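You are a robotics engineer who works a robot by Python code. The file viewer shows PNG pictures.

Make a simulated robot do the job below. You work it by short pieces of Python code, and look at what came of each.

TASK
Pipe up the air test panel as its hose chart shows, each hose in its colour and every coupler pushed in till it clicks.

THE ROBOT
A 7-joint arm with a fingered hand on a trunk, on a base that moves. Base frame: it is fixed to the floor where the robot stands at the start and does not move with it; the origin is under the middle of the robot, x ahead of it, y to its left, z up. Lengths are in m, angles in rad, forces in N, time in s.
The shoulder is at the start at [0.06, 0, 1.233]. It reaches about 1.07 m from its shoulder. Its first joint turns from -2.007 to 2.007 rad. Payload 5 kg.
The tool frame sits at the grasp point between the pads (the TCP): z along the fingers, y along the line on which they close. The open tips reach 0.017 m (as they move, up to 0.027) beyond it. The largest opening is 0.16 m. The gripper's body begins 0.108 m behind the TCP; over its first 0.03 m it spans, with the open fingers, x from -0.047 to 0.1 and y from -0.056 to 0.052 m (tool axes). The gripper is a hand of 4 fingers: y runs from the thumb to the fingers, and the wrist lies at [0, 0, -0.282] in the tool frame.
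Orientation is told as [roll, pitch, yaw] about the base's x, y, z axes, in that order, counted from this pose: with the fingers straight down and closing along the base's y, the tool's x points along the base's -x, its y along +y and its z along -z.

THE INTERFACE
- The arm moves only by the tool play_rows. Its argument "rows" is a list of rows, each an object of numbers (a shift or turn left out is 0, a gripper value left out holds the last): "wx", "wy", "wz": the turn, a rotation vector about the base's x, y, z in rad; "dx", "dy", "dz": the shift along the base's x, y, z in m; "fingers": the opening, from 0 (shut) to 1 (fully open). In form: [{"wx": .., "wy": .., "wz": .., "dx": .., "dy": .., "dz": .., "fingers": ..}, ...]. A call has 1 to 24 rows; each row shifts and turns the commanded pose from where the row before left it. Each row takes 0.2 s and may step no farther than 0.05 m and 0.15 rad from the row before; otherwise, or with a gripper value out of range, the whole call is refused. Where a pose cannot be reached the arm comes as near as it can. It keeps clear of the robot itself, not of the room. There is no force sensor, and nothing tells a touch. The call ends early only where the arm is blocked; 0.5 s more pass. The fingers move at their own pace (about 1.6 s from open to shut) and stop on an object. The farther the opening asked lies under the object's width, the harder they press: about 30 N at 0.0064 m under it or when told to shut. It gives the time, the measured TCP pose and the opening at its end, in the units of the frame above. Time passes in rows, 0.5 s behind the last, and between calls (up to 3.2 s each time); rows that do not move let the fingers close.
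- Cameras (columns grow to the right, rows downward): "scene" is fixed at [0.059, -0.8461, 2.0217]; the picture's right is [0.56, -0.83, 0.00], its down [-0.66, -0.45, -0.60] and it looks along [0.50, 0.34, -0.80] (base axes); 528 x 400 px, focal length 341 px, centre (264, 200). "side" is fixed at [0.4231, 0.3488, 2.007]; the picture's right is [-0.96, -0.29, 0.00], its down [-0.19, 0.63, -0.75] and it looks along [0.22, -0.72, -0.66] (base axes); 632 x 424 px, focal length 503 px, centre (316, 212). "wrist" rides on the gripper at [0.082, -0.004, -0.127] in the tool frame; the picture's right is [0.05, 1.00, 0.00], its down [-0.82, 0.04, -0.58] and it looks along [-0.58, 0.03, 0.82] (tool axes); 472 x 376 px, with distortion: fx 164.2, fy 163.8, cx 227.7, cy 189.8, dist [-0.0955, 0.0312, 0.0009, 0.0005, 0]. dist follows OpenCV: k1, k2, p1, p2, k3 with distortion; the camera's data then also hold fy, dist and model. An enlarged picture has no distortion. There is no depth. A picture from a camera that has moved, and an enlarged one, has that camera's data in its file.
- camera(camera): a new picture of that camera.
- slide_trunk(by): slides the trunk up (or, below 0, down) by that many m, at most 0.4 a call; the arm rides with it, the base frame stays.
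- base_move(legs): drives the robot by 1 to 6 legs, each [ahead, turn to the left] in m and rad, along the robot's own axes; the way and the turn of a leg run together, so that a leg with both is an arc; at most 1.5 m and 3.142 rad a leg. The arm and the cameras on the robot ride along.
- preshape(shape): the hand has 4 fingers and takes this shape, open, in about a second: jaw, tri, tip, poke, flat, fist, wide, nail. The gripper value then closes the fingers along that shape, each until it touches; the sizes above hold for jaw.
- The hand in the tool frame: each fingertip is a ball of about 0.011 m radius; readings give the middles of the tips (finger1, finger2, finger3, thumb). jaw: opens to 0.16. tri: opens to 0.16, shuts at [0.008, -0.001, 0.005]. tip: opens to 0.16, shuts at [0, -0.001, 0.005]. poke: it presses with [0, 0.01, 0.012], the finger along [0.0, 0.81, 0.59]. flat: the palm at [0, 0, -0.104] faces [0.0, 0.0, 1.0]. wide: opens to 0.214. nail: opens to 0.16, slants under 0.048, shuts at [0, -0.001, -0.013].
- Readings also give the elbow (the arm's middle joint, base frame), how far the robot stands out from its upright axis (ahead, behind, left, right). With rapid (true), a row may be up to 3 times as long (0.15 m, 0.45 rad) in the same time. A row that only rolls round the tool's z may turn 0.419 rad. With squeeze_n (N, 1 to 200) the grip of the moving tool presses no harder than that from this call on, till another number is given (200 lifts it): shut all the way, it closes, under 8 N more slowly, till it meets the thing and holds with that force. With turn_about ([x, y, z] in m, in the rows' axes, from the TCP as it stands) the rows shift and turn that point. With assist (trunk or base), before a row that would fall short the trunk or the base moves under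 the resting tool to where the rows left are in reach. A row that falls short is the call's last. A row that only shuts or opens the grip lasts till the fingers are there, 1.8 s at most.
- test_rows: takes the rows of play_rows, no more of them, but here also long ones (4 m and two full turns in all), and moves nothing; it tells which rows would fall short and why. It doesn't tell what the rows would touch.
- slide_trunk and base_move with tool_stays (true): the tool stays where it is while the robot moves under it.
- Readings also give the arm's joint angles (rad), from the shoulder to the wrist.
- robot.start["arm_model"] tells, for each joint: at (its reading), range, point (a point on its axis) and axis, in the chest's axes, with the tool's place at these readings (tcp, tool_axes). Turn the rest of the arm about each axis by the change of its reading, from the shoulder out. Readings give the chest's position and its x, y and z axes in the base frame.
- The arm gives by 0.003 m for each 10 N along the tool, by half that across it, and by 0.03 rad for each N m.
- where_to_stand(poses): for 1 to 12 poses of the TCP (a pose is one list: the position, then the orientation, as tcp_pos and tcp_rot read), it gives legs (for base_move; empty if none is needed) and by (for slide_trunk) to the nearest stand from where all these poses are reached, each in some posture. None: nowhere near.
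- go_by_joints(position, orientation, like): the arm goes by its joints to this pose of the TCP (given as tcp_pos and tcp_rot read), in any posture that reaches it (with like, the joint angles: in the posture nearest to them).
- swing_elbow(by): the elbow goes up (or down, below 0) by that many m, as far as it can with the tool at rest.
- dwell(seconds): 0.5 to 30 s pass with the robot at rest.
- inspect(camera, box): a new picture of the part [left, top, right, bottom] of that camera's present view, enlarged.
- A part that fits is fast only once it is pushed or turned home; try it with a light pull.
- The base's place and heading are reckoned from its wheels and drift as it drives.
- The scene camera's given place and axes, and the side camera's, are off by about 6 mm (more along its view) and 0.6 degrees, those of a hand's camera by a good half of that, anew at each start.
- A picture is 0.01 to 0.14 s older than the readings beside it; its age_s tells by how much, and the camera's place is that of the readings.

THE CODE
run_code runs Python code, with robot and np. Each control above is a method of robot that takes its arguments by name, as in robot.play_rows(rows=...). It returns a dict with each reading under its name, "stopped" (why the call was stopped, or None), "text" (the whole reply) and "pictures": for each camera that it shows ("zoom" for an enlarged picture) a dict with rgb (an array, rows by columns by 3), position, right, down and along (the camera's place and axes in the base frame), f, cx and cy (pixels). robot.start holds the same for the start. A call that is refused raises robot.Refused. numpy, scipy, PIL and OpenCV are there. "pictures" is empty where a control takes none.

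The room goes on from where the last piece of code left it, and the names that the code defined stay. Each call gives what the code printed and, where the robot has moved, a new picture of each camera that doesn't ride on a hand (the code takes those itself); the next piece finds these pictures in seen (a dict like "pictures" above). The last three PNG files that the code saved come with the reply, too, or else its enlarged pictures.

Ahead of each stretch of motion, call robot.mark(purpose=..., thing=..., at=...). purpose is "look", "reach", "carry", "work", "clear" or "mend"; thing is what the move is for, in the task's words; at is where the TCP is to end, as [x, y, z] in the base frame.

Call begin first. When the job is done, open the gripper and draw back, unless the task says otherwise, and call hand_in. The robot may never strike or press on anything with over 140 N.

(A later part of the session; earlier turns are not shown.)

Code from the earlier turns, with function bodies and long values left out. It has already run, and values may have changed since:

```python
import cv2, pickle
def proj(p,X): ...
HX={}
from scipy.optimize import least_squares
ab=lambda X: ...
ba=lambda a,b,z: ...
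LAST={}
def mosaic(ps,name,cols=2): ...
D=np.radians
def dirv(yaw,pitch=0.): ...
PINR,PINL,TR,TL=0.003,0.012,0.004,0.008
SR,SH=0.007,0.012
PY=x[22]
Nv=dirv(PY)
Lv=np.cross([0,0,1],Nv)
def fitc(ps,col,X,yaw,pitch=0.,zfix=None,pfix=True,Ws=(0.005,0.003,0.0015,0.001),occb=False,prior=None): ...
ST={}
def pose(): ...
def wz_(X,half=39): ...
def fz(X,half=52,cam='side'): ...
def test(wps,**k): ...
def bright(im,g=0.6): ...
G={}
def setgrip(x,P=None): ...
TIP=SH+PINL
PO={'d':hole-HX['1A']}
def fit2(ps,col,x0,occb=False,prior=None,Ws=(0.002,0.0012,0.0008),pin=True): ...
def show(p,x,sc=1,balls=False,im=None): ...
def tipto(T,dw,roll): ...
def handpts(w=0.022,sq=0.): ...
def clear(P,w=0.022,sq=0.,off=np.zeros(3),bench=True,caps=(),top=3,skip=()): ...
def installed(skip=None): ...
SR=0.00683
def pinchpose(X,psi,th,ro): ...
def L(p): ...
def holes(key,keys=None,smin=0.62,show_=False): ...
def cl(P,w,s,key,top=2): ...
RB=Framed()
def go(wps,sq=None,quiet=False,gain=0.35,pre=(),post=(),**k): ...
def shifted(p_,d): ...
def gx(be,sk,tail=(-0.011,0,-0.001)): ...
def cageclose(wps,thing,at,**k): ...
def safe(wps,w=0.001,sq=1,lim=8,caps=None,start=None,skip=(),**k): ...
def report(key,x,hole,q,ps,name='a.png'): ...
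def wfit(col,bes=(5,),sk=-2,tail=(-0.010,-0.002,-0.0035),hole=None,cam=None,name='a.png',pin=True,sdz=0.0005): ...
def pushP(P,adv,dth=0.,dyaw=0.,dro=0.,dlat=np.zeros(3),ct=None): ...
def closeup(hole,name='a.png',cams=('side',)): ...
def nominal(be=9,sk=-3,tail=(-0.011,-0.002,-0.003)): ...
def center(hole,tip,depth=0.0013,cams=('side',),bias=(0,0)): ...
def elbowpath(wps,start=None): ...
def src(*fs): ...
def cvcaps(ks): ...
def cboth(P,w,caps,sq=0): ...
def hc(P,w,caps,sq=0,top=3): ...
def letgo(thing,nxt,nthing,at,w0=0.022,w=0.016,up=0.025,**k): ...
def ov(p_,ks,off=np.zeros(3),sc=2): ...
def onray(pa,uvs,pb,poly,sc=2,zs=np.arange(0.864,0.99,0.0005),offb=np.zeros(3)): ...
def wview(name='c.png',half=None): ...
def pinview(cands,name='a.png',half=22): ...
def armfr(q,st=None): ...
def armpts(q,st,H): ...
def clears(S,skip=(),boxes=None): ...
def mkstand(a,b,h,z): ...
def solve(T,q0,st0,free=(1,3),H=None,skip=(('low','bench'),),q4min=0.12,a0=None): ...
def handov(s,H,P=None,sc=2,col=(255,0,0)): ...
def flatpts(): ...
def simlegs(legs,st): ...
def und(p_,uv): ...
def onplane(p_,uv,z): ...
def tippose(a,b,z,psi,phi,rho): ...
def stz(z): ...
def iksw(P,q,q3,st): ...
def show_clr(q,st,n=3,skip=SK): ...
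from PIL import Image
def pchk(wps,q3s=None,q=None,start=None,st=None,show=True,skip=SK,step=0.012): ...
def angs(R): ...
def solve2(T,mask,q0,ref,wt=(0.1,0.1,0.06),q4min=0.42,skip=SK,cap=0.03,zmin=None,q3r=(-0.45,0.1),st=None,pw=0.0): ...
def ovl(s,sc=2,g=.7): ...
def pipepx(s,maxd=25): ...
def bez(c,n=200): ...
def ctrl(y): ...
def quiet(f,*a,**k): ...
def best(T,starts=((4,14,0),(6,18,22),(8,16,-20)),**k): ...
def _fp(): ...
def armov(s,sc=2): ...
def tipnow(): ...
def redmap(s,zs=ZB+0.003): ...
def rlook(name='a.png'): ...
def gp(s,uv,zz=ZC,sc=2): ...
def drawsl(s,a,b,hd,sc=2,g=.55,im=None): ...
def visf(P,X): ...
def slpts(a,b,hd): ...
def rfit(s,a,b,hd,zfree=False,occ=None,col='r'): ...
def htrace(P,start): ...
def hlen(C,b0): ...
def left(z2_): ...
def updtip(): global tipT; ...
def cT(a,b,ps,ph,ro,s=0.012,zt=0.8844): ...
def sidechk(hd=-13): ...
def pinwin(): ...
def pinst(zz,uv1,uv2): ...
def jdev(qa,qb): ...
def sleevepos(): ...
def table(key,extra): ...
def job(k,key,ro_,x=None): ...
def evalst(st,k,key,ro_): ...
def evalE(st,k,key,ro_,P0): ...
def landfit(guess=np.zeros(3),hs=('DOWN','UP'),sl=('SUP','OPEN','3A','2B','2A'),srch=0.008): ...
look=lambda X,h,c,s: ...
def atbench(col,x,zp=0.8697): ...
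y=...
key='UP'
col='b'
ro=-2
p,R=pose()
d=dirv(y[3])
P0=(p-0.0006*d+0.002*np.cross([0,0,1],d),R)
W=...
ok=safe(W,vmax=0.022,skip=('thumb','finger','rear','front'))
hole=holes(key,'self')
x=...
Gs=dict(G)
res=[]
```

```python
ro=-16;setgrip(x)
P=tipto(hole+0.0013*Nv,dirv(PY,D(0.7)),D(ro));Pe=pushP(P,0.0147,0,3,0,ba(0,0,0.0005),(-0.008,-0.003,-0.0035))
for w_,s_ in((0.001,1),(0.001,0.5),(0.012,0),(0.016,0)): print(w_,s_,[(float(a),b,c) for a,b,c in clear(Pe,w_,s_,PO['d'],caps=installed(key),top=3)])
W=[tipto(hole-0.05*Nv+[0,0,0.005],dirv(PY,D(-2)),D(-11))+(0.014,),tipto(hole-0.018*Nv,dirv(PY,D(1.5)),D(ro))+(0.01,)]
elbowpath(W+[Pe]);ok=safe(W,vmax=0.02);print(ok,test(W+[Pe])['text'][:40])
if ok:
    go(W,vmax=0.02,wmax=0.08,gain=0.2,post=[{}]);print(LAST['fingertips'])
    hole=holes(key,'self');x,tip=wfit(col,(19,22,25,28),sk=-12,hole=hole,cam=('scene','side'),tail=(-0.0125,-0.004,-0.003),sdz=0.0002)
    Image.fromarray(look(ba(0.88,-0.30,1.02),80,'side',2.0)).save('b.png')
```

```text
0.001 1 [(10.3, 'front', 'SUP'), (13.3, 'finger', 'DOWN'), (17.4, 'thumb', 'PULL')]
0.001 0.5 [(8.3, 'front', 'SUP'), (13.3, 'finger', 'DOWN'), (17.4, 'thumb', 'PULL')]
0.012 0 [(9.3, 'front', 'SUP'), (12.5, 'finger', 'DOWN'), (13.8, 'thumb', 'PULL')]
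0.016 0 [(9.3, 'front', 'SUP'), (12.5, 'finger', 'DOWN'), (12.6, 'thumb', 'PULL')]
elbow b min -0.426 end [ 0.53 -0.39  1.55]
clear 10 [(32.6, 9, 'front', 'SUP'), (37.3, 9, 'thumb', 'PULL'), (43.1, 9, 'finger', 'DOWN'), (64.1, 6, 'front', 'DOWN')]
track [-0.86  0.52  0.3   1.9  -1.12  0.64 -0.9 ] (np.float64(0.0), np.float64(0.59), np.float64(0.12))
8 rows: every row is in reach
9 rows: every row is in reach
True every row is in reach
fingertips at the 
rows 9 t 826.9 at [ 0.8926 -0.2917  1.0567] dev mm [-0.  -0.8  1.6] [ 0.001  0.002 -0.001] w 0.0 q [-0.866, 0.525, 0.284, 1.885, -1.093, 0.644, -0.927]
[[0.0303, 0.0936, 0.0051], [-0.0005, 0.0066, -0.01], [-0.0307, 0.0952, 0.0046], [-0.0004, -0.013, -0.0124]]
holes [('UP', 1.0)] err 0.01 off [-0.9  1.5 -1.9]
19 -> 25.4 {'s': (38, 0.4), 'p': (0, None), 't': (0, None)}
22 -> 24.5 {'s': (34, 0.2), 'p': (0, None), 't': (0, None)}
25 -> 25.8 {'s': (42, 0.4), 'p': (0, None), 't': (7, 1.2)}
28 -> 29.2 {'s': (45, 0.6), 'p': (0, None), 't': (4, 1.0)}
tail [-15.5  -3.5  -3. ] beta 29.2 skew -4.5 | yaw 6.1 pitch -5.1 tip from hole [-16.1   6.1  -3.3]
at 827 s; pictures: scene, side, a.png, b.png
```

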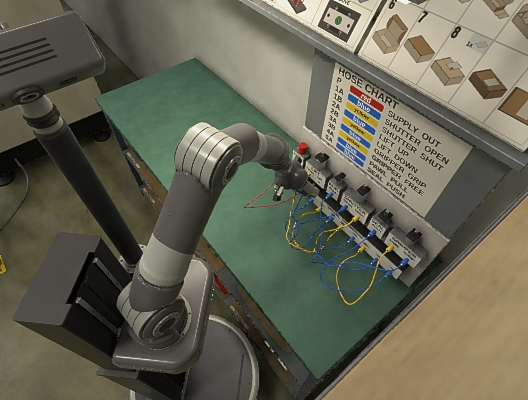

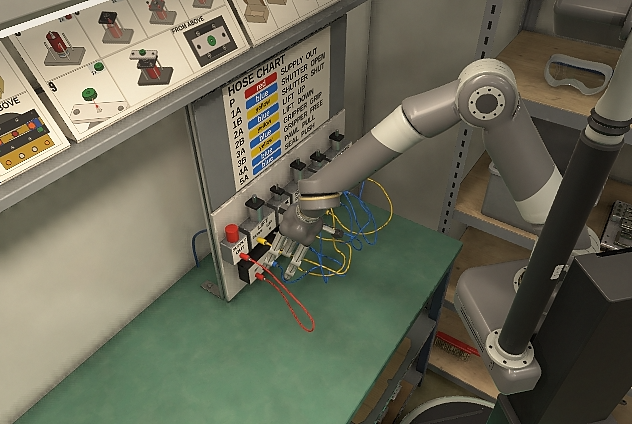

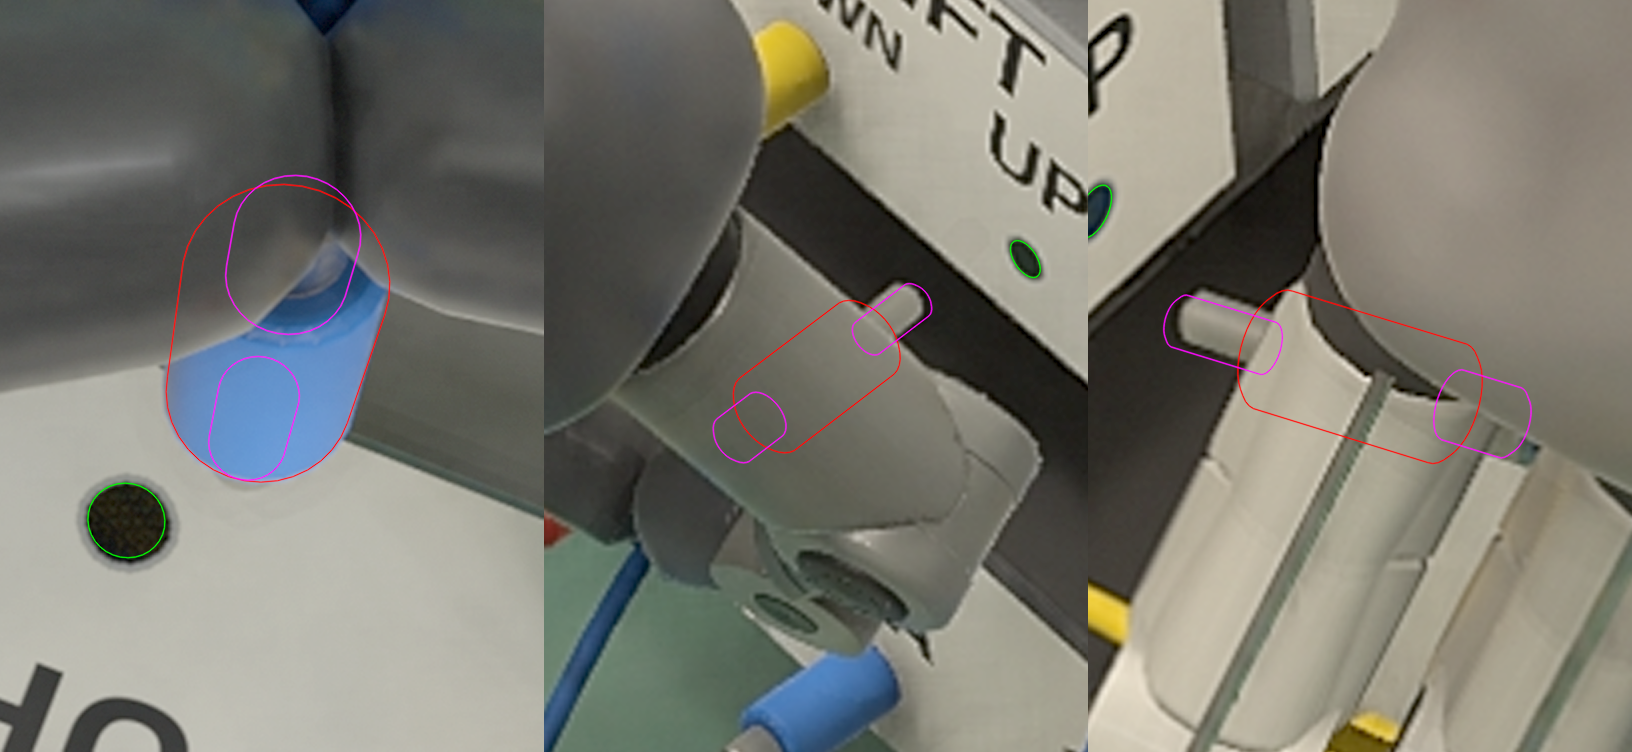

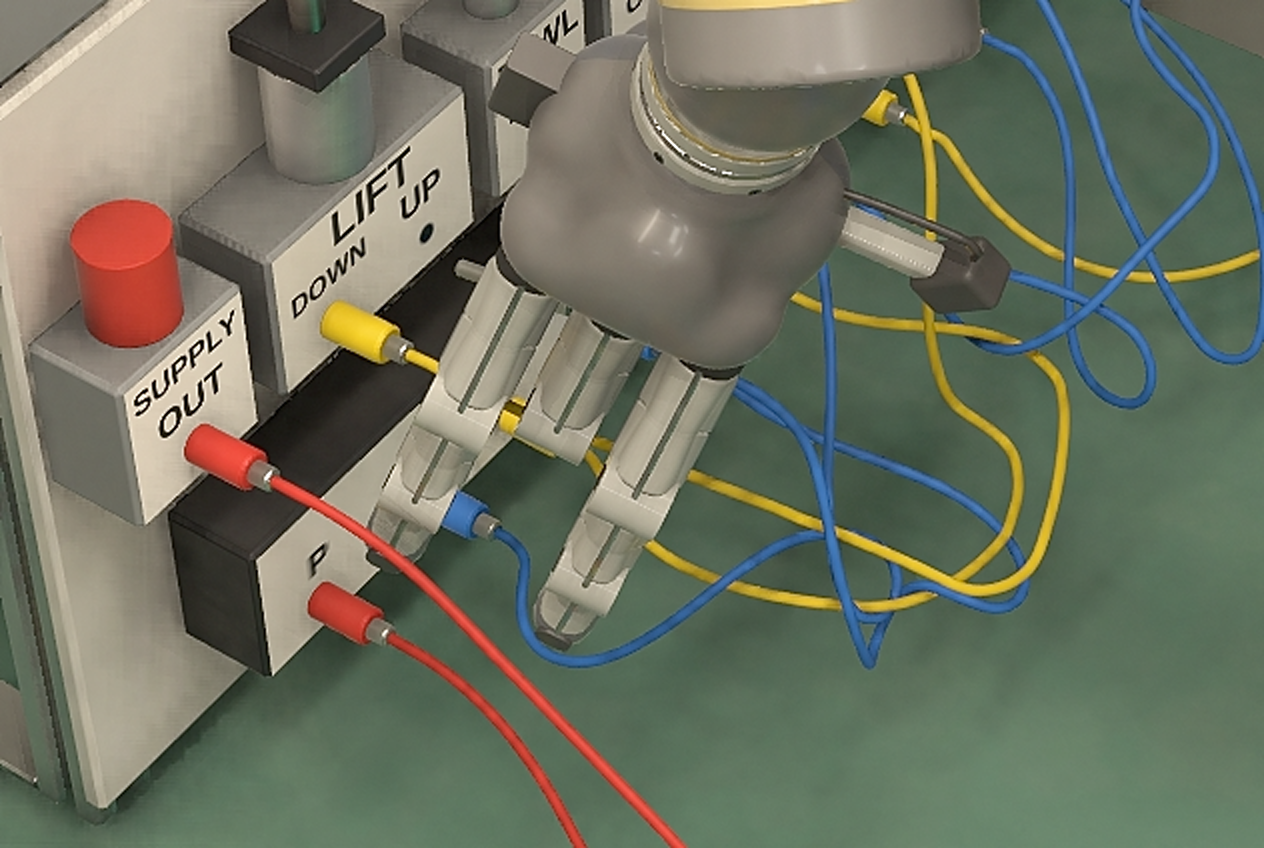

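```python
p,R=pose();qw=wz_(x[:3]+0.004*dirv(x[3],x[4]),30)
ps=[shifted(fz(x[:3],52 if c=='side' else 44,c),PO['d']) for c in('scene','side')]
# pin tip centre read off the two fixed views
def tippx(s,x_):
    return proj(s,x_[:3]+TIP*dirv(x_[3],x_[4]))
ims=[]
for s in ps:
    u,v=tippx(s,x);u0,v0=int(u)-20,int(v)-20;im=cv2.resize(bright(s['rgb'],.8)[v0:v0+40,u0:u0+40],None,fx=16,fy=16,interpolation=cv2.INTER_CUBIC).copy()
    d=dirv(x[3],x[4]);e1=np.cross(d,[0,0,1]);e1/=np.linalg.norm(e1);e2=np.cross(d,e1)
    for t_ in(TIP,TIP-0.012):
        pts=np.array([(proj(s,x[:3]+t_*d+PINR*(np.cos(t)*e1+np.sin(t)*e2))-[u0,v0])*16 for t in np.linspace(0,6.3,40)]);cv2.polylines(im,[pts.astype(np.int32)],True,(255,0,255),1)
    ims.append(im);print(u0,v0,[np.round(16*(proj(s,x[:3]+TIP*d+0.001*a_)-tippx(s,x)),1) for a_ in(Nv,Lv,np.array([0,0,1.]))])
mosaic(ims,'a.png',2);print(PINR)
```

```text
271 159 [array([ 19.1, -12.6]), array([-18.1, -16. ]), array([  3.3, -16.6])]
256 166 [array([-28.5, -14. ]), array([-22.2,  20.7]), array([ -2.1, -26.1])]
0.003
at 827 s; pictures: a.png
```

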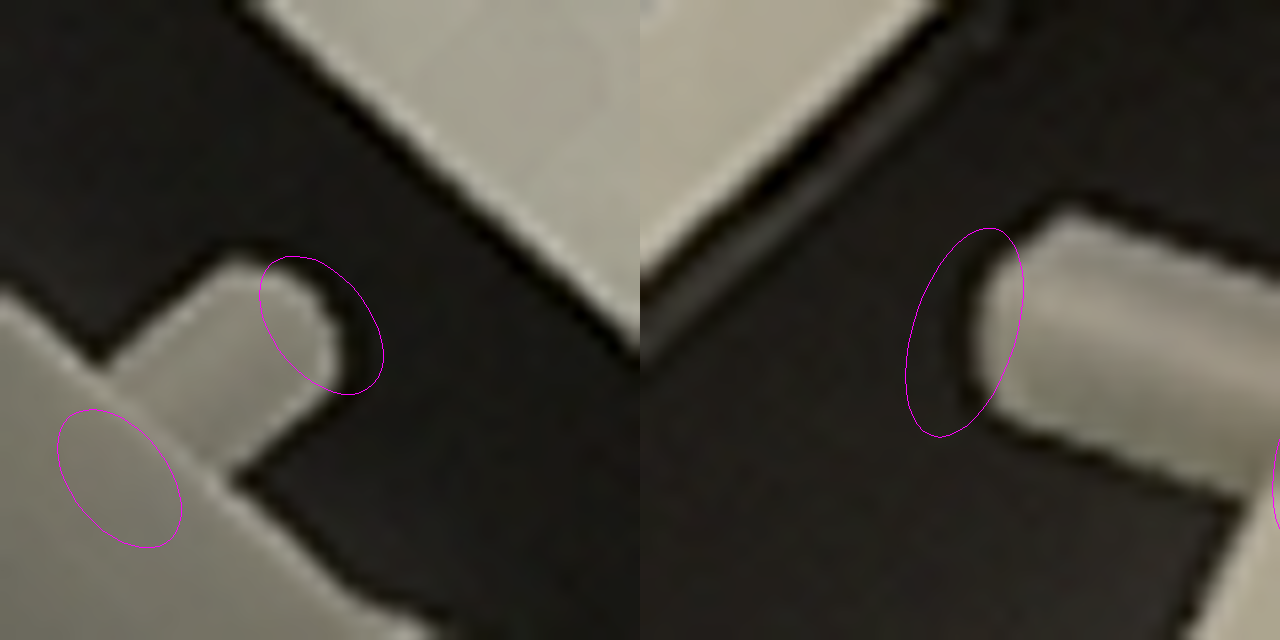

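```python
tipT=x[:3]+TIP*dirv(x[3],x[4])+ba(-0.0022,-0.0001,0.0021)
def tipfit(x,tipT,col,name='a.png'):
    p,R=pose();qw=wz_(x[:3]+0.004*dirv(x[3],x[4]),30)
    pr=lambda y:np.r_[(y[:3]+TIP*dirv(y[3],y[4])-tipT)/0.0002,((R.T@(y[:3]-0.02*dirv(y[3],y[4])-p))[2]+0.003)/0.0005]
    y,n,e=fitc([qw],col,x[:3]+0.5*(tipT-x[:3]-TIP*dirv(x[3],x[4])),x[3],x[4]+0.04,occb=True,pfix=False,Ws=(0.003,0.0015,0.001),prior=pr);print(n,e)
    y,info=fit2([qw],col,y,True,prior=pr,Ws=(0.0012,0.0008),pin=False);print(info)
    return y,report(None,y,hole,qw,[shifted(fz(y[:3],52 if c=='side' else 44,c),PO['d']) for c in('scene','side')],name)
x,tip=tipfit(x,tipT,col)
setgrip(x)
for ro_ in(-10,-13,-16,-19):
  P=tipto(hole+0.0013*Nv,dirv(PY,D(0.7)),D(ro_))
  for dyw in(3,6,9):
        Pe=pushP(P,0.0147,0,dyw,0,ba(0,0,0.0005),(-0.008,-0.003,-0.0035))
        print(ro_,dyw,cl(P,0.001,1,key,1),cl(Pe,0.001,1,key,2),[(float(a),b,c) for a,b,c in clear(Pe,0.001,0.5,PO['d'],caps=installed(key),top=1)])
```

```text
42 0.35740063259610366
{'s': (42, 0.3), 't': (6, 1.3)}
tail [-12.9  -3.   -3. ] beta 25.1 skew -5.3 | yaw 6.5 pitch -0.9 tip from hole [-18.3   6.1  -1.3]
-10 3 [(7.5, 'front', 'SUP')] [(4.7, 'front', 'SUP'), (9.3, 'finger', 'DOWN')] [(-6.3, 'front', 'SUP')]
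-10 6 [(7.5, 'front', 'SUP')] [(5.5, 'front', 'SUP'), (11.5, 'finger', 'DOWN')] [(-2.4, 'front', 'SUP')]
-10 9 [(7.5, 'front', 'SUP')] [(7.6, 'front', 'SUP'), (13.6, 'finger', 'DOWN')] [(2.2, 'front', 'SUP')]
-13 3 [(9.9, 'front', 'SUP')] [(6.2, 'front', 'SUP'), (8.9, 'finger', 'DOWN')] [(-3.6, 'front', 'SUP')]
-13 6 [(9.9, 'front', 'SUP')] [(7.7, 'front', 'SUP'), (11.1, 'finger', 'DOWN')] [(-0.0, 'front', 'SUP')]
-13 9 [(9.9, 'front', 'SUP')] [(10.0, 'front', 'SUP'), (13.3, 'finger', 'DOWN')] [(4.7, 'front', 'SUP')]
-16 3 [(9.5, 'front', 'SUP')] [(5.6, 'front', 'SUP'), (8.6, 'finger', 'DOWN')] [(-0.6, 'front', 'SUP')]
-16 6 [(9.5, 'front', 'SUP')] [(7.3, 'front', 'SUP'), (10.9, 'finger', 'DOWN')] [(3.2, 'front', 'SUP')]
-16 9 [(9.5, 'front', 'SUP')] [(10.1, 'front', 'SUP'), (13.1, 'finger', 'DOWN')] [(7.5, 'front', 'SUP')]
-19 3 [(10.0, 'front', 'SUP')] [(6.1, 'front', 'SUP'), (8.6, 'finger', 'DOWN')] [(-0.4, 'front', 'SUP')]
-19 6 [(10.0, 'front', 'SUP')] [(7.8, 'front', 'SUP'), (10.8, 'finger', 'DOWN')] [(3.1, 'front', 'SUP')]
-19 9 [(10.0, 'front', 'SUP')] [(10.5, 'front', 'SUP'), (13.0, 'finger', 'DOWN')] [(7.5, 'front', 'SUP')]
at 827 s; pictures: a.png
```

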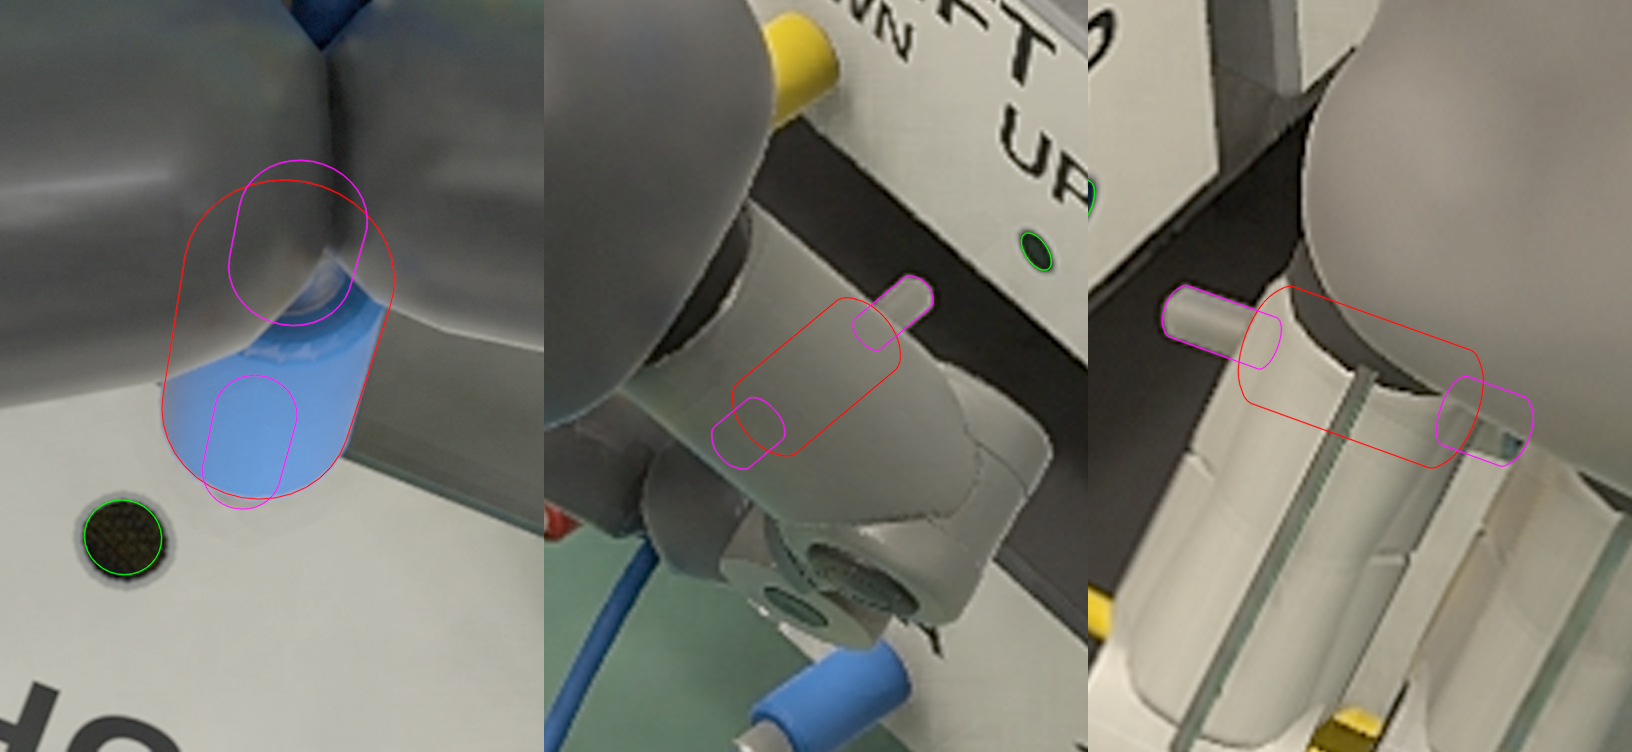

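```python
ro=-16;setgrip(x)
P=tipto(hole-0.004*Nv,dirv(PY+D(1),D(0.7)),D(ro));print(cl(P,0.001,1,key,2));RB.mark(purpose='work',thing='coupler into socket LIFT UP',at=L(P[0]+0.016*Nv))
go([(P[0]-0.003*Nv,P[1],0.005),P+(0.003,)],gain=0,ease=False,wmax=0.05,post=[{}]);print(LAST['fingertips'])
hole=holes(key,'self',smin=0.5);p,R=pose();d_=R@G['d'];x=np.r_[p+R@G['c'],np.arctan2(d_[1],d_[0]),np.arcsin(d_[2])]
qw=wz_(x[:3]+0.004*dirv(x[3],x[4]),30)
pr=lambda y:np.r_[((R.T@(y[:3]-0.02*dirv(y[3],y[4])-p))[[0,2]]-[-0.0129,-0.003])/0.0003]
x,n,e=fitc([qw],col,x[:3],x[3],x[4],occb=True,pfix=False,Ws=(0.003,0.0015,0.001),prior=pr);print(n,e)
tip=report(None,x,hole,qw,[shifted(fz(x[:3],52 if c=='side' else 44,c),PO['d']) for c in('scene','side')])
```

```text
[(14.3, 'front', 'SUP'), (25.9, 'finger', 'DOWN')]
rows 5 t 828.3 at [ 0.9068 -0.2925  1.0564] dev mm [ 1.2 -1.  -0. ] [-0.003  0.003  0.001] w 0.0 q [-0.916, 0.559, 0.241, 1.833, -1.126, 0.689, -0.826]
[[0.0294, 0.0938, 0.0036], [-0.0005, 0.0066, -0.01], [-0.0307, 0.0952, 0.0046], [-0.0004, -0.013, -0.0124]]
holes [('UP', 0.53)] err 0.01 off [-0.7  0.9 -1.1]
43 0.34715582551950774
tail [-12.9  -2.9  -3. ] beta 25.0 skew -5.2 | yaw 1.1 pitch 0.7 tip from hole [-4.3  0.8 -0.8]
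at 828 s; pictures: scene, side, a.png
```

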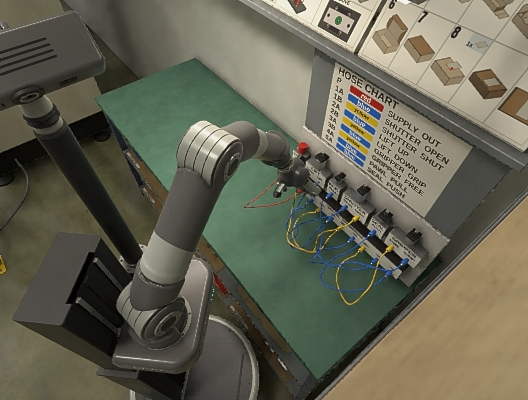

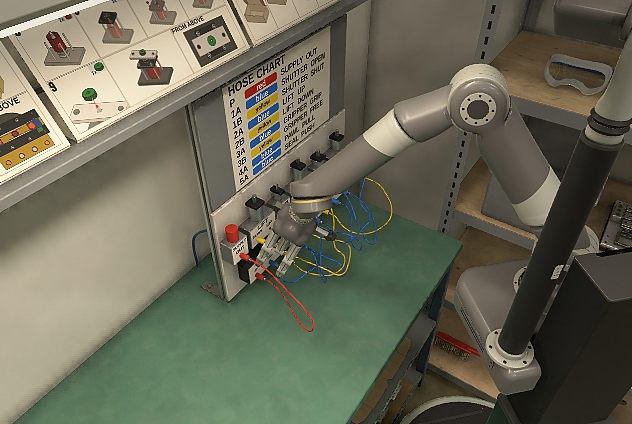

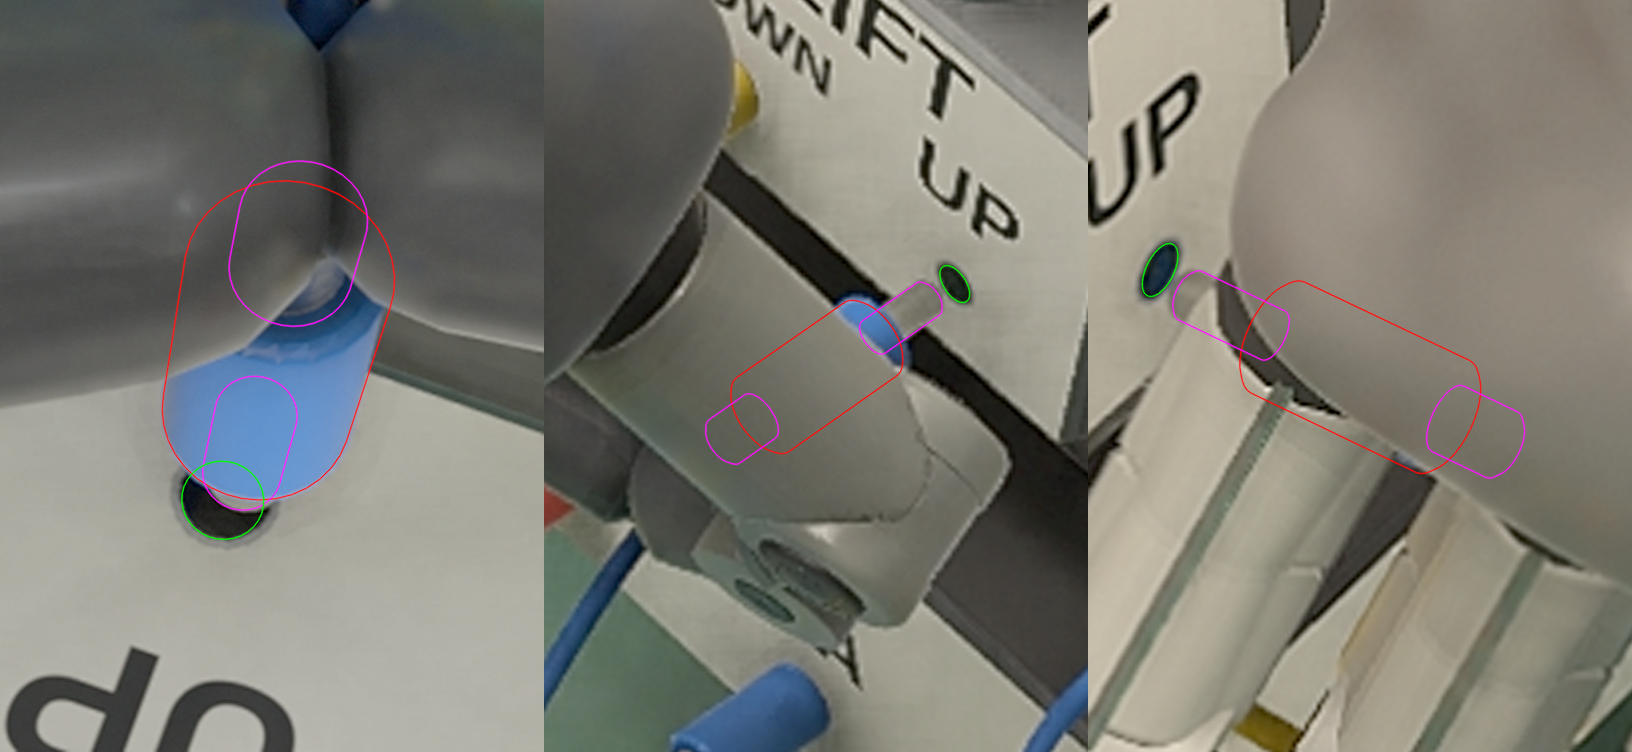

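```python
setgrip(x);center(hole,tip,depth=0.001,cams=('scene','side'),bias=(0.0002,-0.0002))
```

```text
rows 5 t 829.5 at [ 0.9121 -0.2931  1.057 ] dev mm [-0.5 -0.5 -0.5] [-0.004  0.002 -0.   ] w 0.0 q [-0.913, 0.567, 0.243, 1.819, -1.122, 0.693, -0.836]
at 830 s; pictures: scene, side, a.png
```

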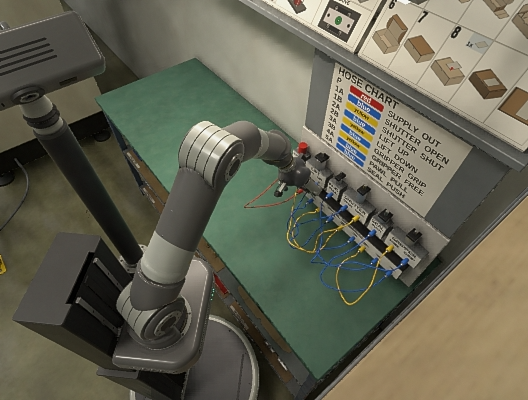

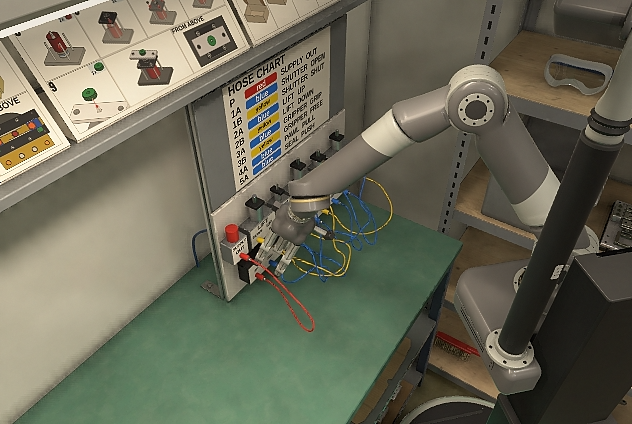

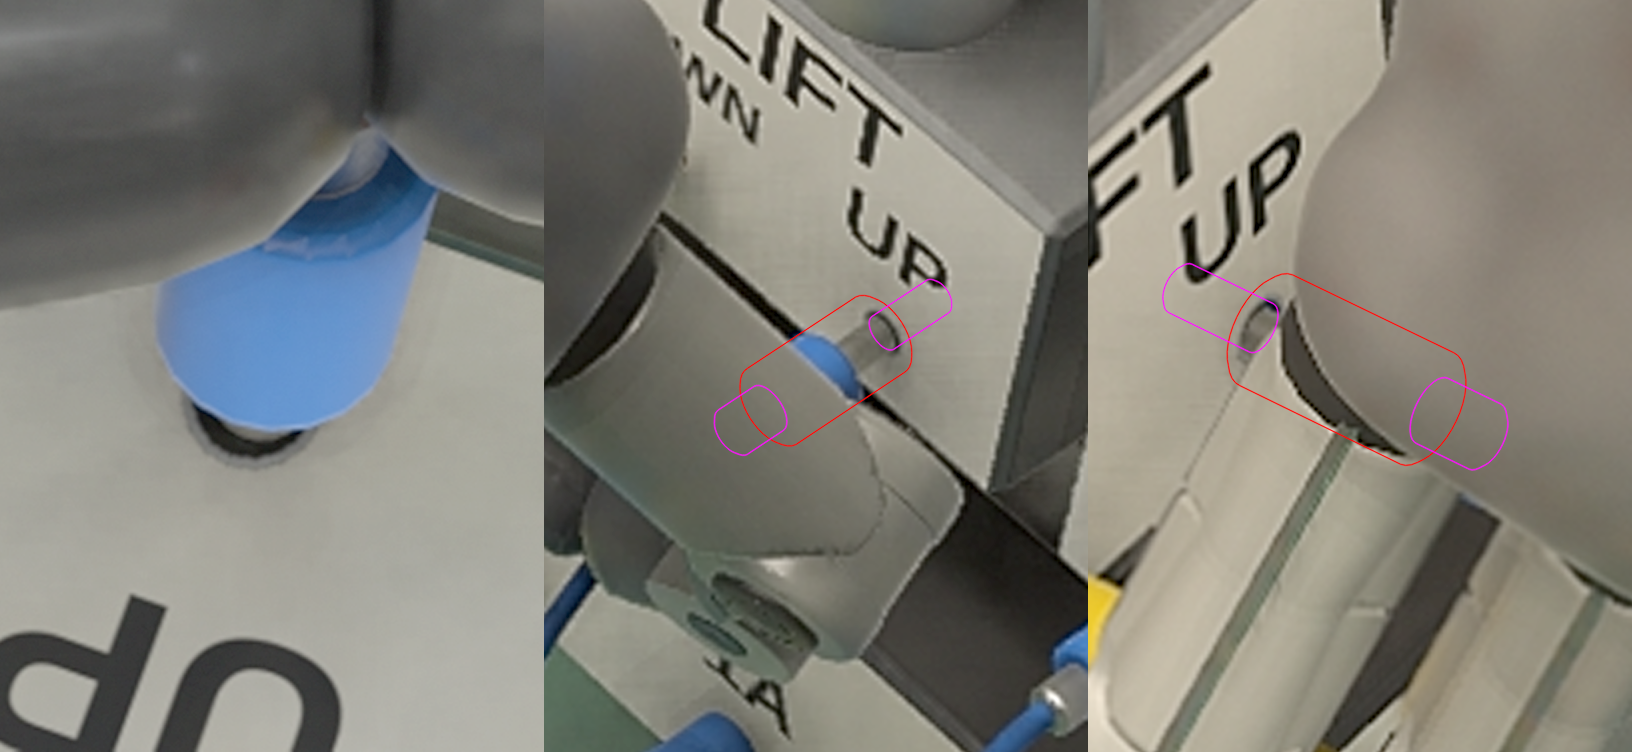

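```python
P=pose();ct=(-0.009,-0.003,-0.0035);dl=ba(0,-0.0003,0.001)
P1=pushP(P,0.004,0,2.5,0,dl*0.7,ct);P2=pushP(P,0.0087,0,8,0,dl,ct);P3=pushP(P,0.0135,0,8,0,dl,ct)
print([cl(P_,0.001,1,key,2) for P_ in(P1,P2,P3)])
go([P1+(0.002,),P2+(0.002,),P3+(0.003,)],gain=0,ease=False,wmax=0.06,post=[{}]);print(LAST['fingertips']);closeup(HX[key]+PO['d'],cams=('scene','side'))
```

```text
[[(11.5, 'front', 'SUP'), (19.4, 'finger', 'DOWN')], [(14.9, 'front', 'SUP'), (18.9, 'thumb', 'PULL')], [(11.9, 'front', 'SUP'), (15.0, 'finger', 'DOWN')]]
rows 8 t 831.8 at [ 0.9256 -0.2944  1.058 ] dev mm [-1.8  0.6 -1.5] [-0.001  0.001 -0.005] w 0.0 q [-0.848, 0.571, 0.279, 1.822, -1.11, 0.611, -0.958]
[[0.0294, 0.0938, 0.0036], [-0.0001, 0.0072, -0.0109], [-0.0307, 0.0952, 0.0046], [0.0001, -0.0119, -0.0131]]
at 832 s; pictures: scene, side, a.png
```

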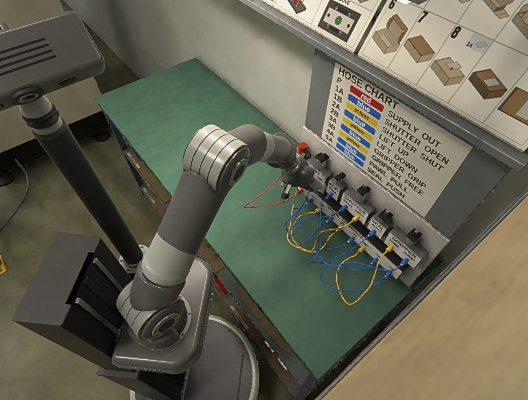

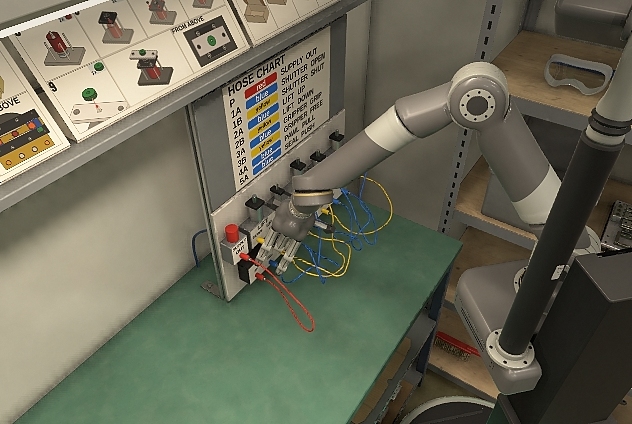

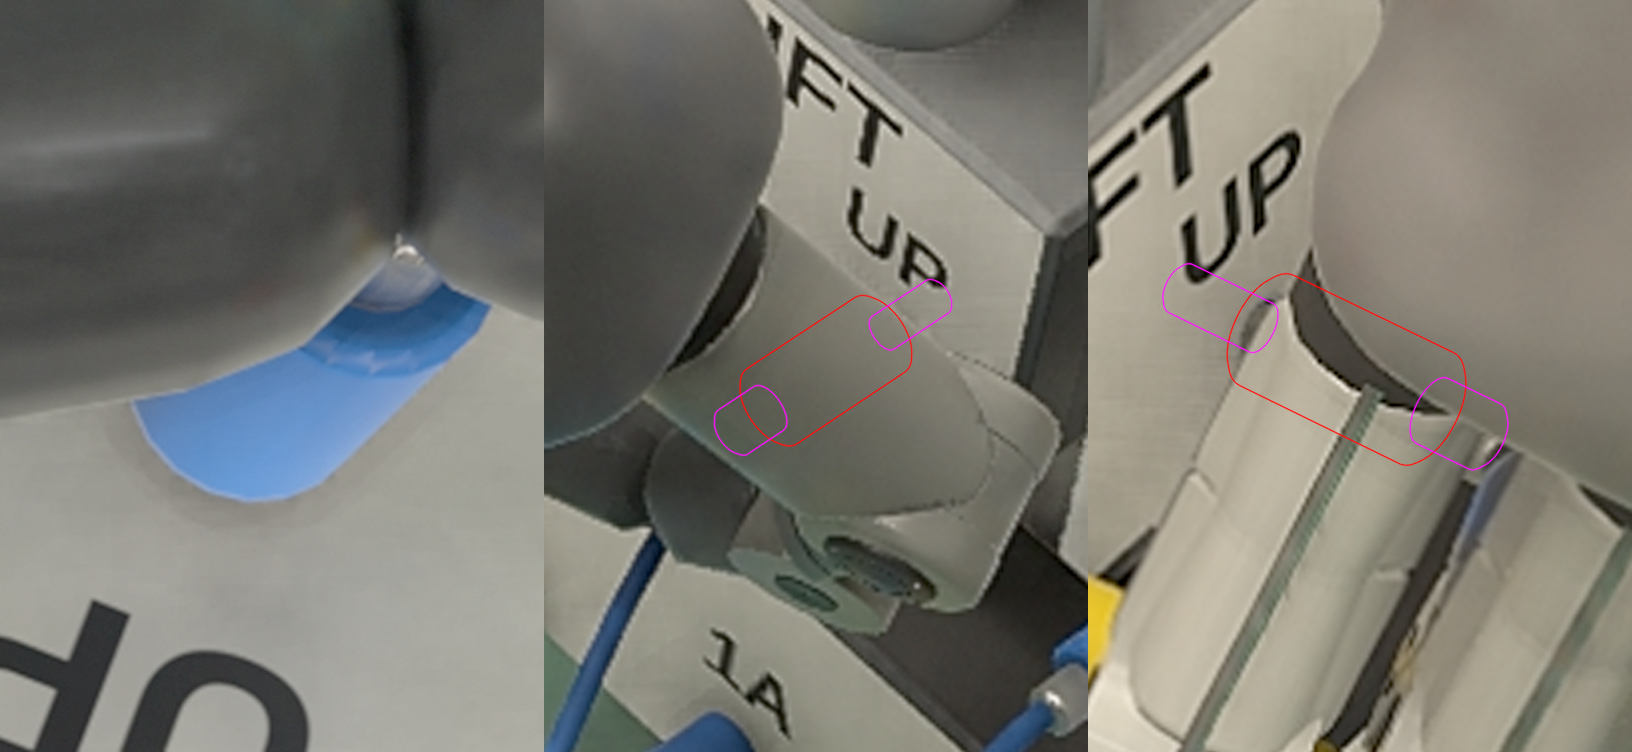

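```python
def cant(col,b0s=(20,25),sk=-20,name='a.png'):
    cmd0=ST['cmd'];ST['cmd']=ST['meas'];p,R=pose();w=ST['w'];h_=HX[key]+PO['d'];q=wz_(h_-0.016*Nv,30);out=[]
    for b0 in b0s:
        x0=gx(b0,sk,(-0.010,0.0,-0.003))
        tz=lambda y:((R.T@(y[:3]-0.02*dirv(y[3],y[4])-p))[2]+0.003)/0.0007
        def thr(y):
            d=dirv(y[3],y[4]);t=((h_-y[:3])@Nv)/(d@Nv);return ab(y[:3]+t*d-h_)[1:]/0.001
        y,n,e=fitc([q],col,x0[:3],x0[3],x0[4],occb=True,pfix=False,Ws=(0.004,0.002,0.001),prior=lambda y:np.r_[tz(y),thr(y)])
        y,info=fit2([q],col,y,True,prior=lambda y:np.r_[tz(y),thr(y)],Ws=(0.0012,0.0008),pin=False)
        dt=R.T@dirv(y[3],y[4]);cc=R.T@(y[:3]-p)
        print('centre',np.round(1000*ab(y[:3]-h_),1),'yaw,pitch',np.round(np.degrees([y[3]-PY,y[4]]),1),info,'tail',np.round(1000*(cc-0.02*dt),1),'skew',round(np.degrees(np.arcsin(dt[1])),1),'beta',round(np.degrees(np.arctan2(dt[2],-dt[0])),1));out.append(bright(show(q,y,2),.6))
    mosaic(out,name,2);ST['cmd']=cmd0;return y
y=cant('b')
```

```text
centre [-14.6  -0.4  -0.9] yaw,pitch [9.9 3. ] {'s': (26, 0.5), 't': (6, 0.3)} tail [-8.9 -5.8 -3.1] skew -4.8 beta 22.5
centre [-13.4  -0.3  -1. ] yaw,pitch [9.4 0.8] {'s': (27, 0.4), 't': (6, 1.4)} tail [-10.2  -5.9  -3.3] skew -4.6 beta 24.8
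at 832 s; pictures: a.png
```

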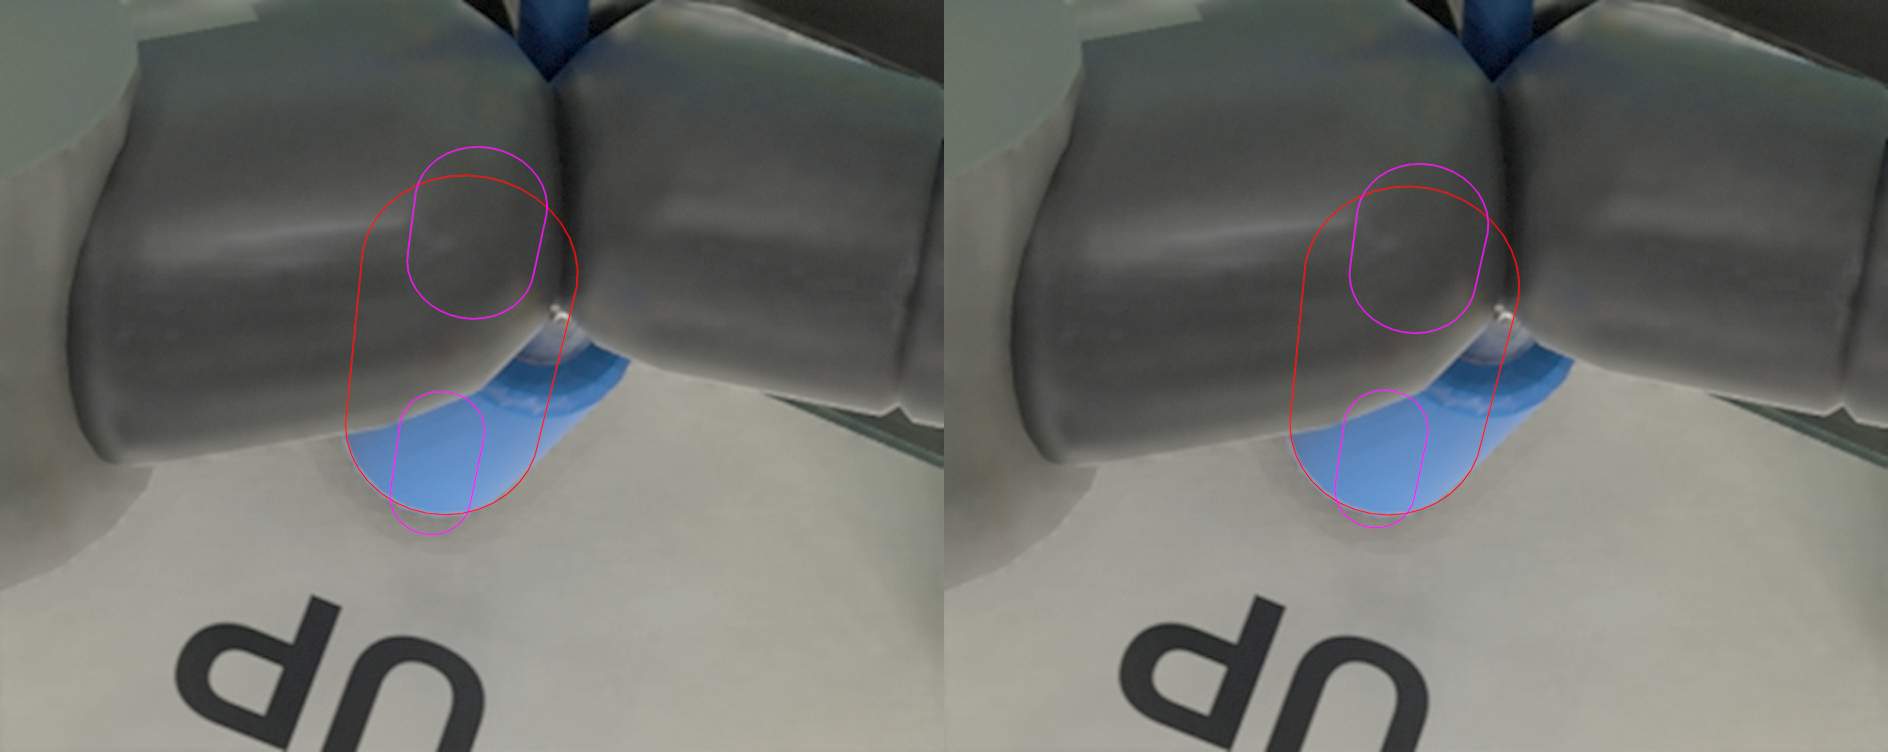

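```python
print(SR,SH,TR,TL,PINL)
def manfit(col,sil,junc,b0=25,sk=-20,name='a.png'):
    cmd0=ST['cmd'];ST['cmd']=ST['meas'];p,R=pose();h_=HX[key]+PO['d'];q=wz_(h_-0.016*Nv,30)
    sil=np.array(sil)/2;junc=np.array(junc)/2;t=np.linspace(0,2*np.pi,90)
    def ring(y,s,r):
        d=dirv(y[3],y[4]);e1=np.cross(d,[0,0,1]);e1/=np.linalg.norm(e1);e2=np.cross(d,e1)
        return proj(q,y[:3]+s*d+r*(np.cos(t)[:,None]*e1+np.sin(t)[:,None]*e2))
    def f(y):
        P_=np.vstack([ring(y,SH-0.001,SR),ring(y,-SH+0.001,SR),ring(y,SH,SR-0.001),ring(y,-SH,SR-0.001)]);dirs=np.c_[np.cos(np.linspace(0,6.283,360)),np.sin(np.linspace(0,6.283,360))]
        sup=(P_@dirs.T).max(0);r1=(sil@dirs.T-sup).max(1)
        J=ring(y,-SH,TR);r2=(junc@dirs.T-(J@dirs.T).max(0)).max(1)
        d=dirv(y[3],y[4]);tt=((h_-y[:3])@Nv)/(d@Nv)
        return np.r_[r1/0.7,r2/1.0,ab(y[:3]+tt*d-h_)[1:]/0.001,((R.T@(y[:3]-0.02*d-p))[2]+0.003)/0.001]
    x0=gx(b0,sk,(-0.010,0.0,-0.003));s=least_squares(f,x0,x_scale=[1e-3]*3+[0.02]*2);y=s.x;dt=R.T@dirv(y[3],y[4]);cc=R.T@(y[:3]-p)
    print('res',s.fun.round(1));print('centre',np.round(1000*ab(y[:3]-h_),1),'yaw,pitch',np.round(np.degrees([y[3]-PY,y[4]]),1),'tail',np.round(1000*(cc-0.02*dt),1),'skew',round(np.degrees(np.arcsin(dt[1])),1),'beta',round(np.degrees(np.arctan2(dt[2],-dt[0])),1))
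    mosaic([bright(show(q,y,2),.6)],name,1);ST['cmd']=cmd0;return y
y=manfit('b',[(346,432),(355,462),(380,492),(410,508),(450,515),(490,505),(520,482),(560,443),(600,405),(625,375),(631,362)],[(520,355),(550,362),(575,356),(592,340)])
```

```text
0.00683 0.012 0.004 0.008 0.012
res [ 0.1  1.   0.5 -1.  -1.2 -0.1  1.3  1.   1.9  0.3 -0.7  0.4 -0.4 -1.  -1.7  1.  -0.5 -1.4]
centre [-13.8   2.   -0.9] yaw,pitch [-4.   1.6] tail [-11.9   0.7  -4.4] skew -17.7 beta 27.8
at 832 s; pictures: a.png
```

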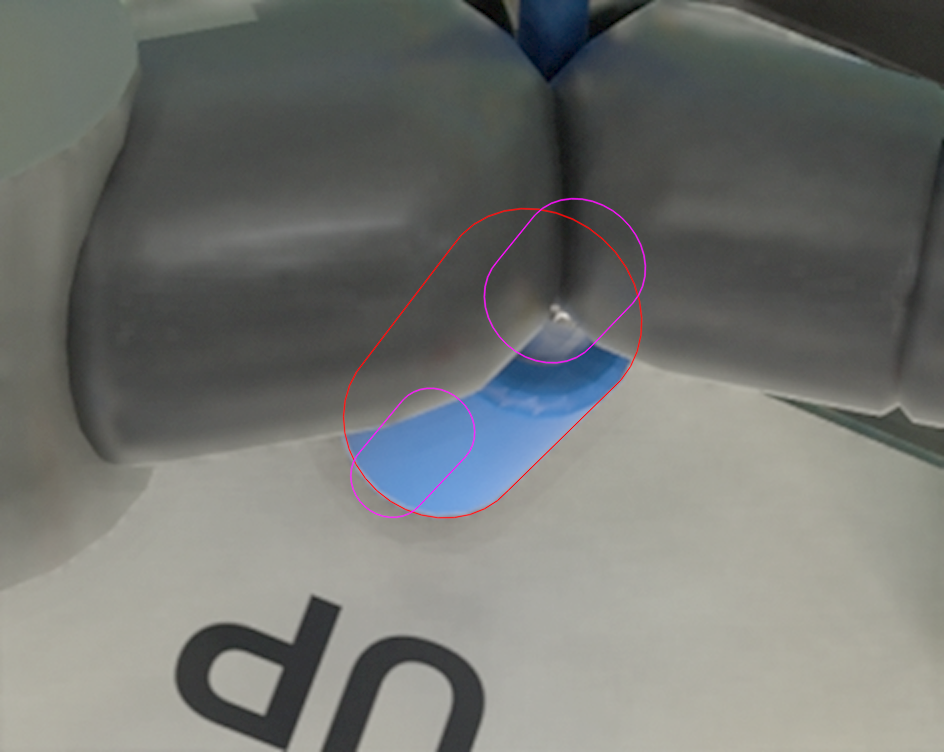

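```python
p,R=pose();Pa=(p+ba(-0.0005,-0.003,0.0007),R);Pb=(p+ba(0.0065,-0.0034,0.0009),R);print(cl(Pa,0.001,1,key,2),cl((p+ba(0.004,-0.0034,0.0009),R),0.001,1,key,3))
go([Pa+(0.002,),Pb+(0.0022,)],gain=0,ease=False,post=[{}]);print(LAST['fingertips']);closeup(HX[key]+PO['d'],cams=('scene','side'))
```

```text
[(14.8, 'front', 'SUP'), (15.1, 'thumb', 'PULL')] [(13.0, 'front', 'SUP'), (13.2, 'thumb', 'PULL'), (13.6, 'finger', 'DOWN')]
rows 6 t 833.8 at [ 0.9321 -0.2978  1.0589] dev mm [-3.1  0.3 -0.9] [-0.002  0.    -0.003] w 0.0 q [-0.84, 0.576, 0.283, 1.81, -1.105, 0.613, -0.977]
[[0.0294, 0.0938, 0.0036], [-0.0001, 0.0072, -0.0109], [-0.0307, 0.0952, 0.0046], [0.0001, -0.0119, -0.0131]]
at 834 s; pictures: scene, side, a.png
```

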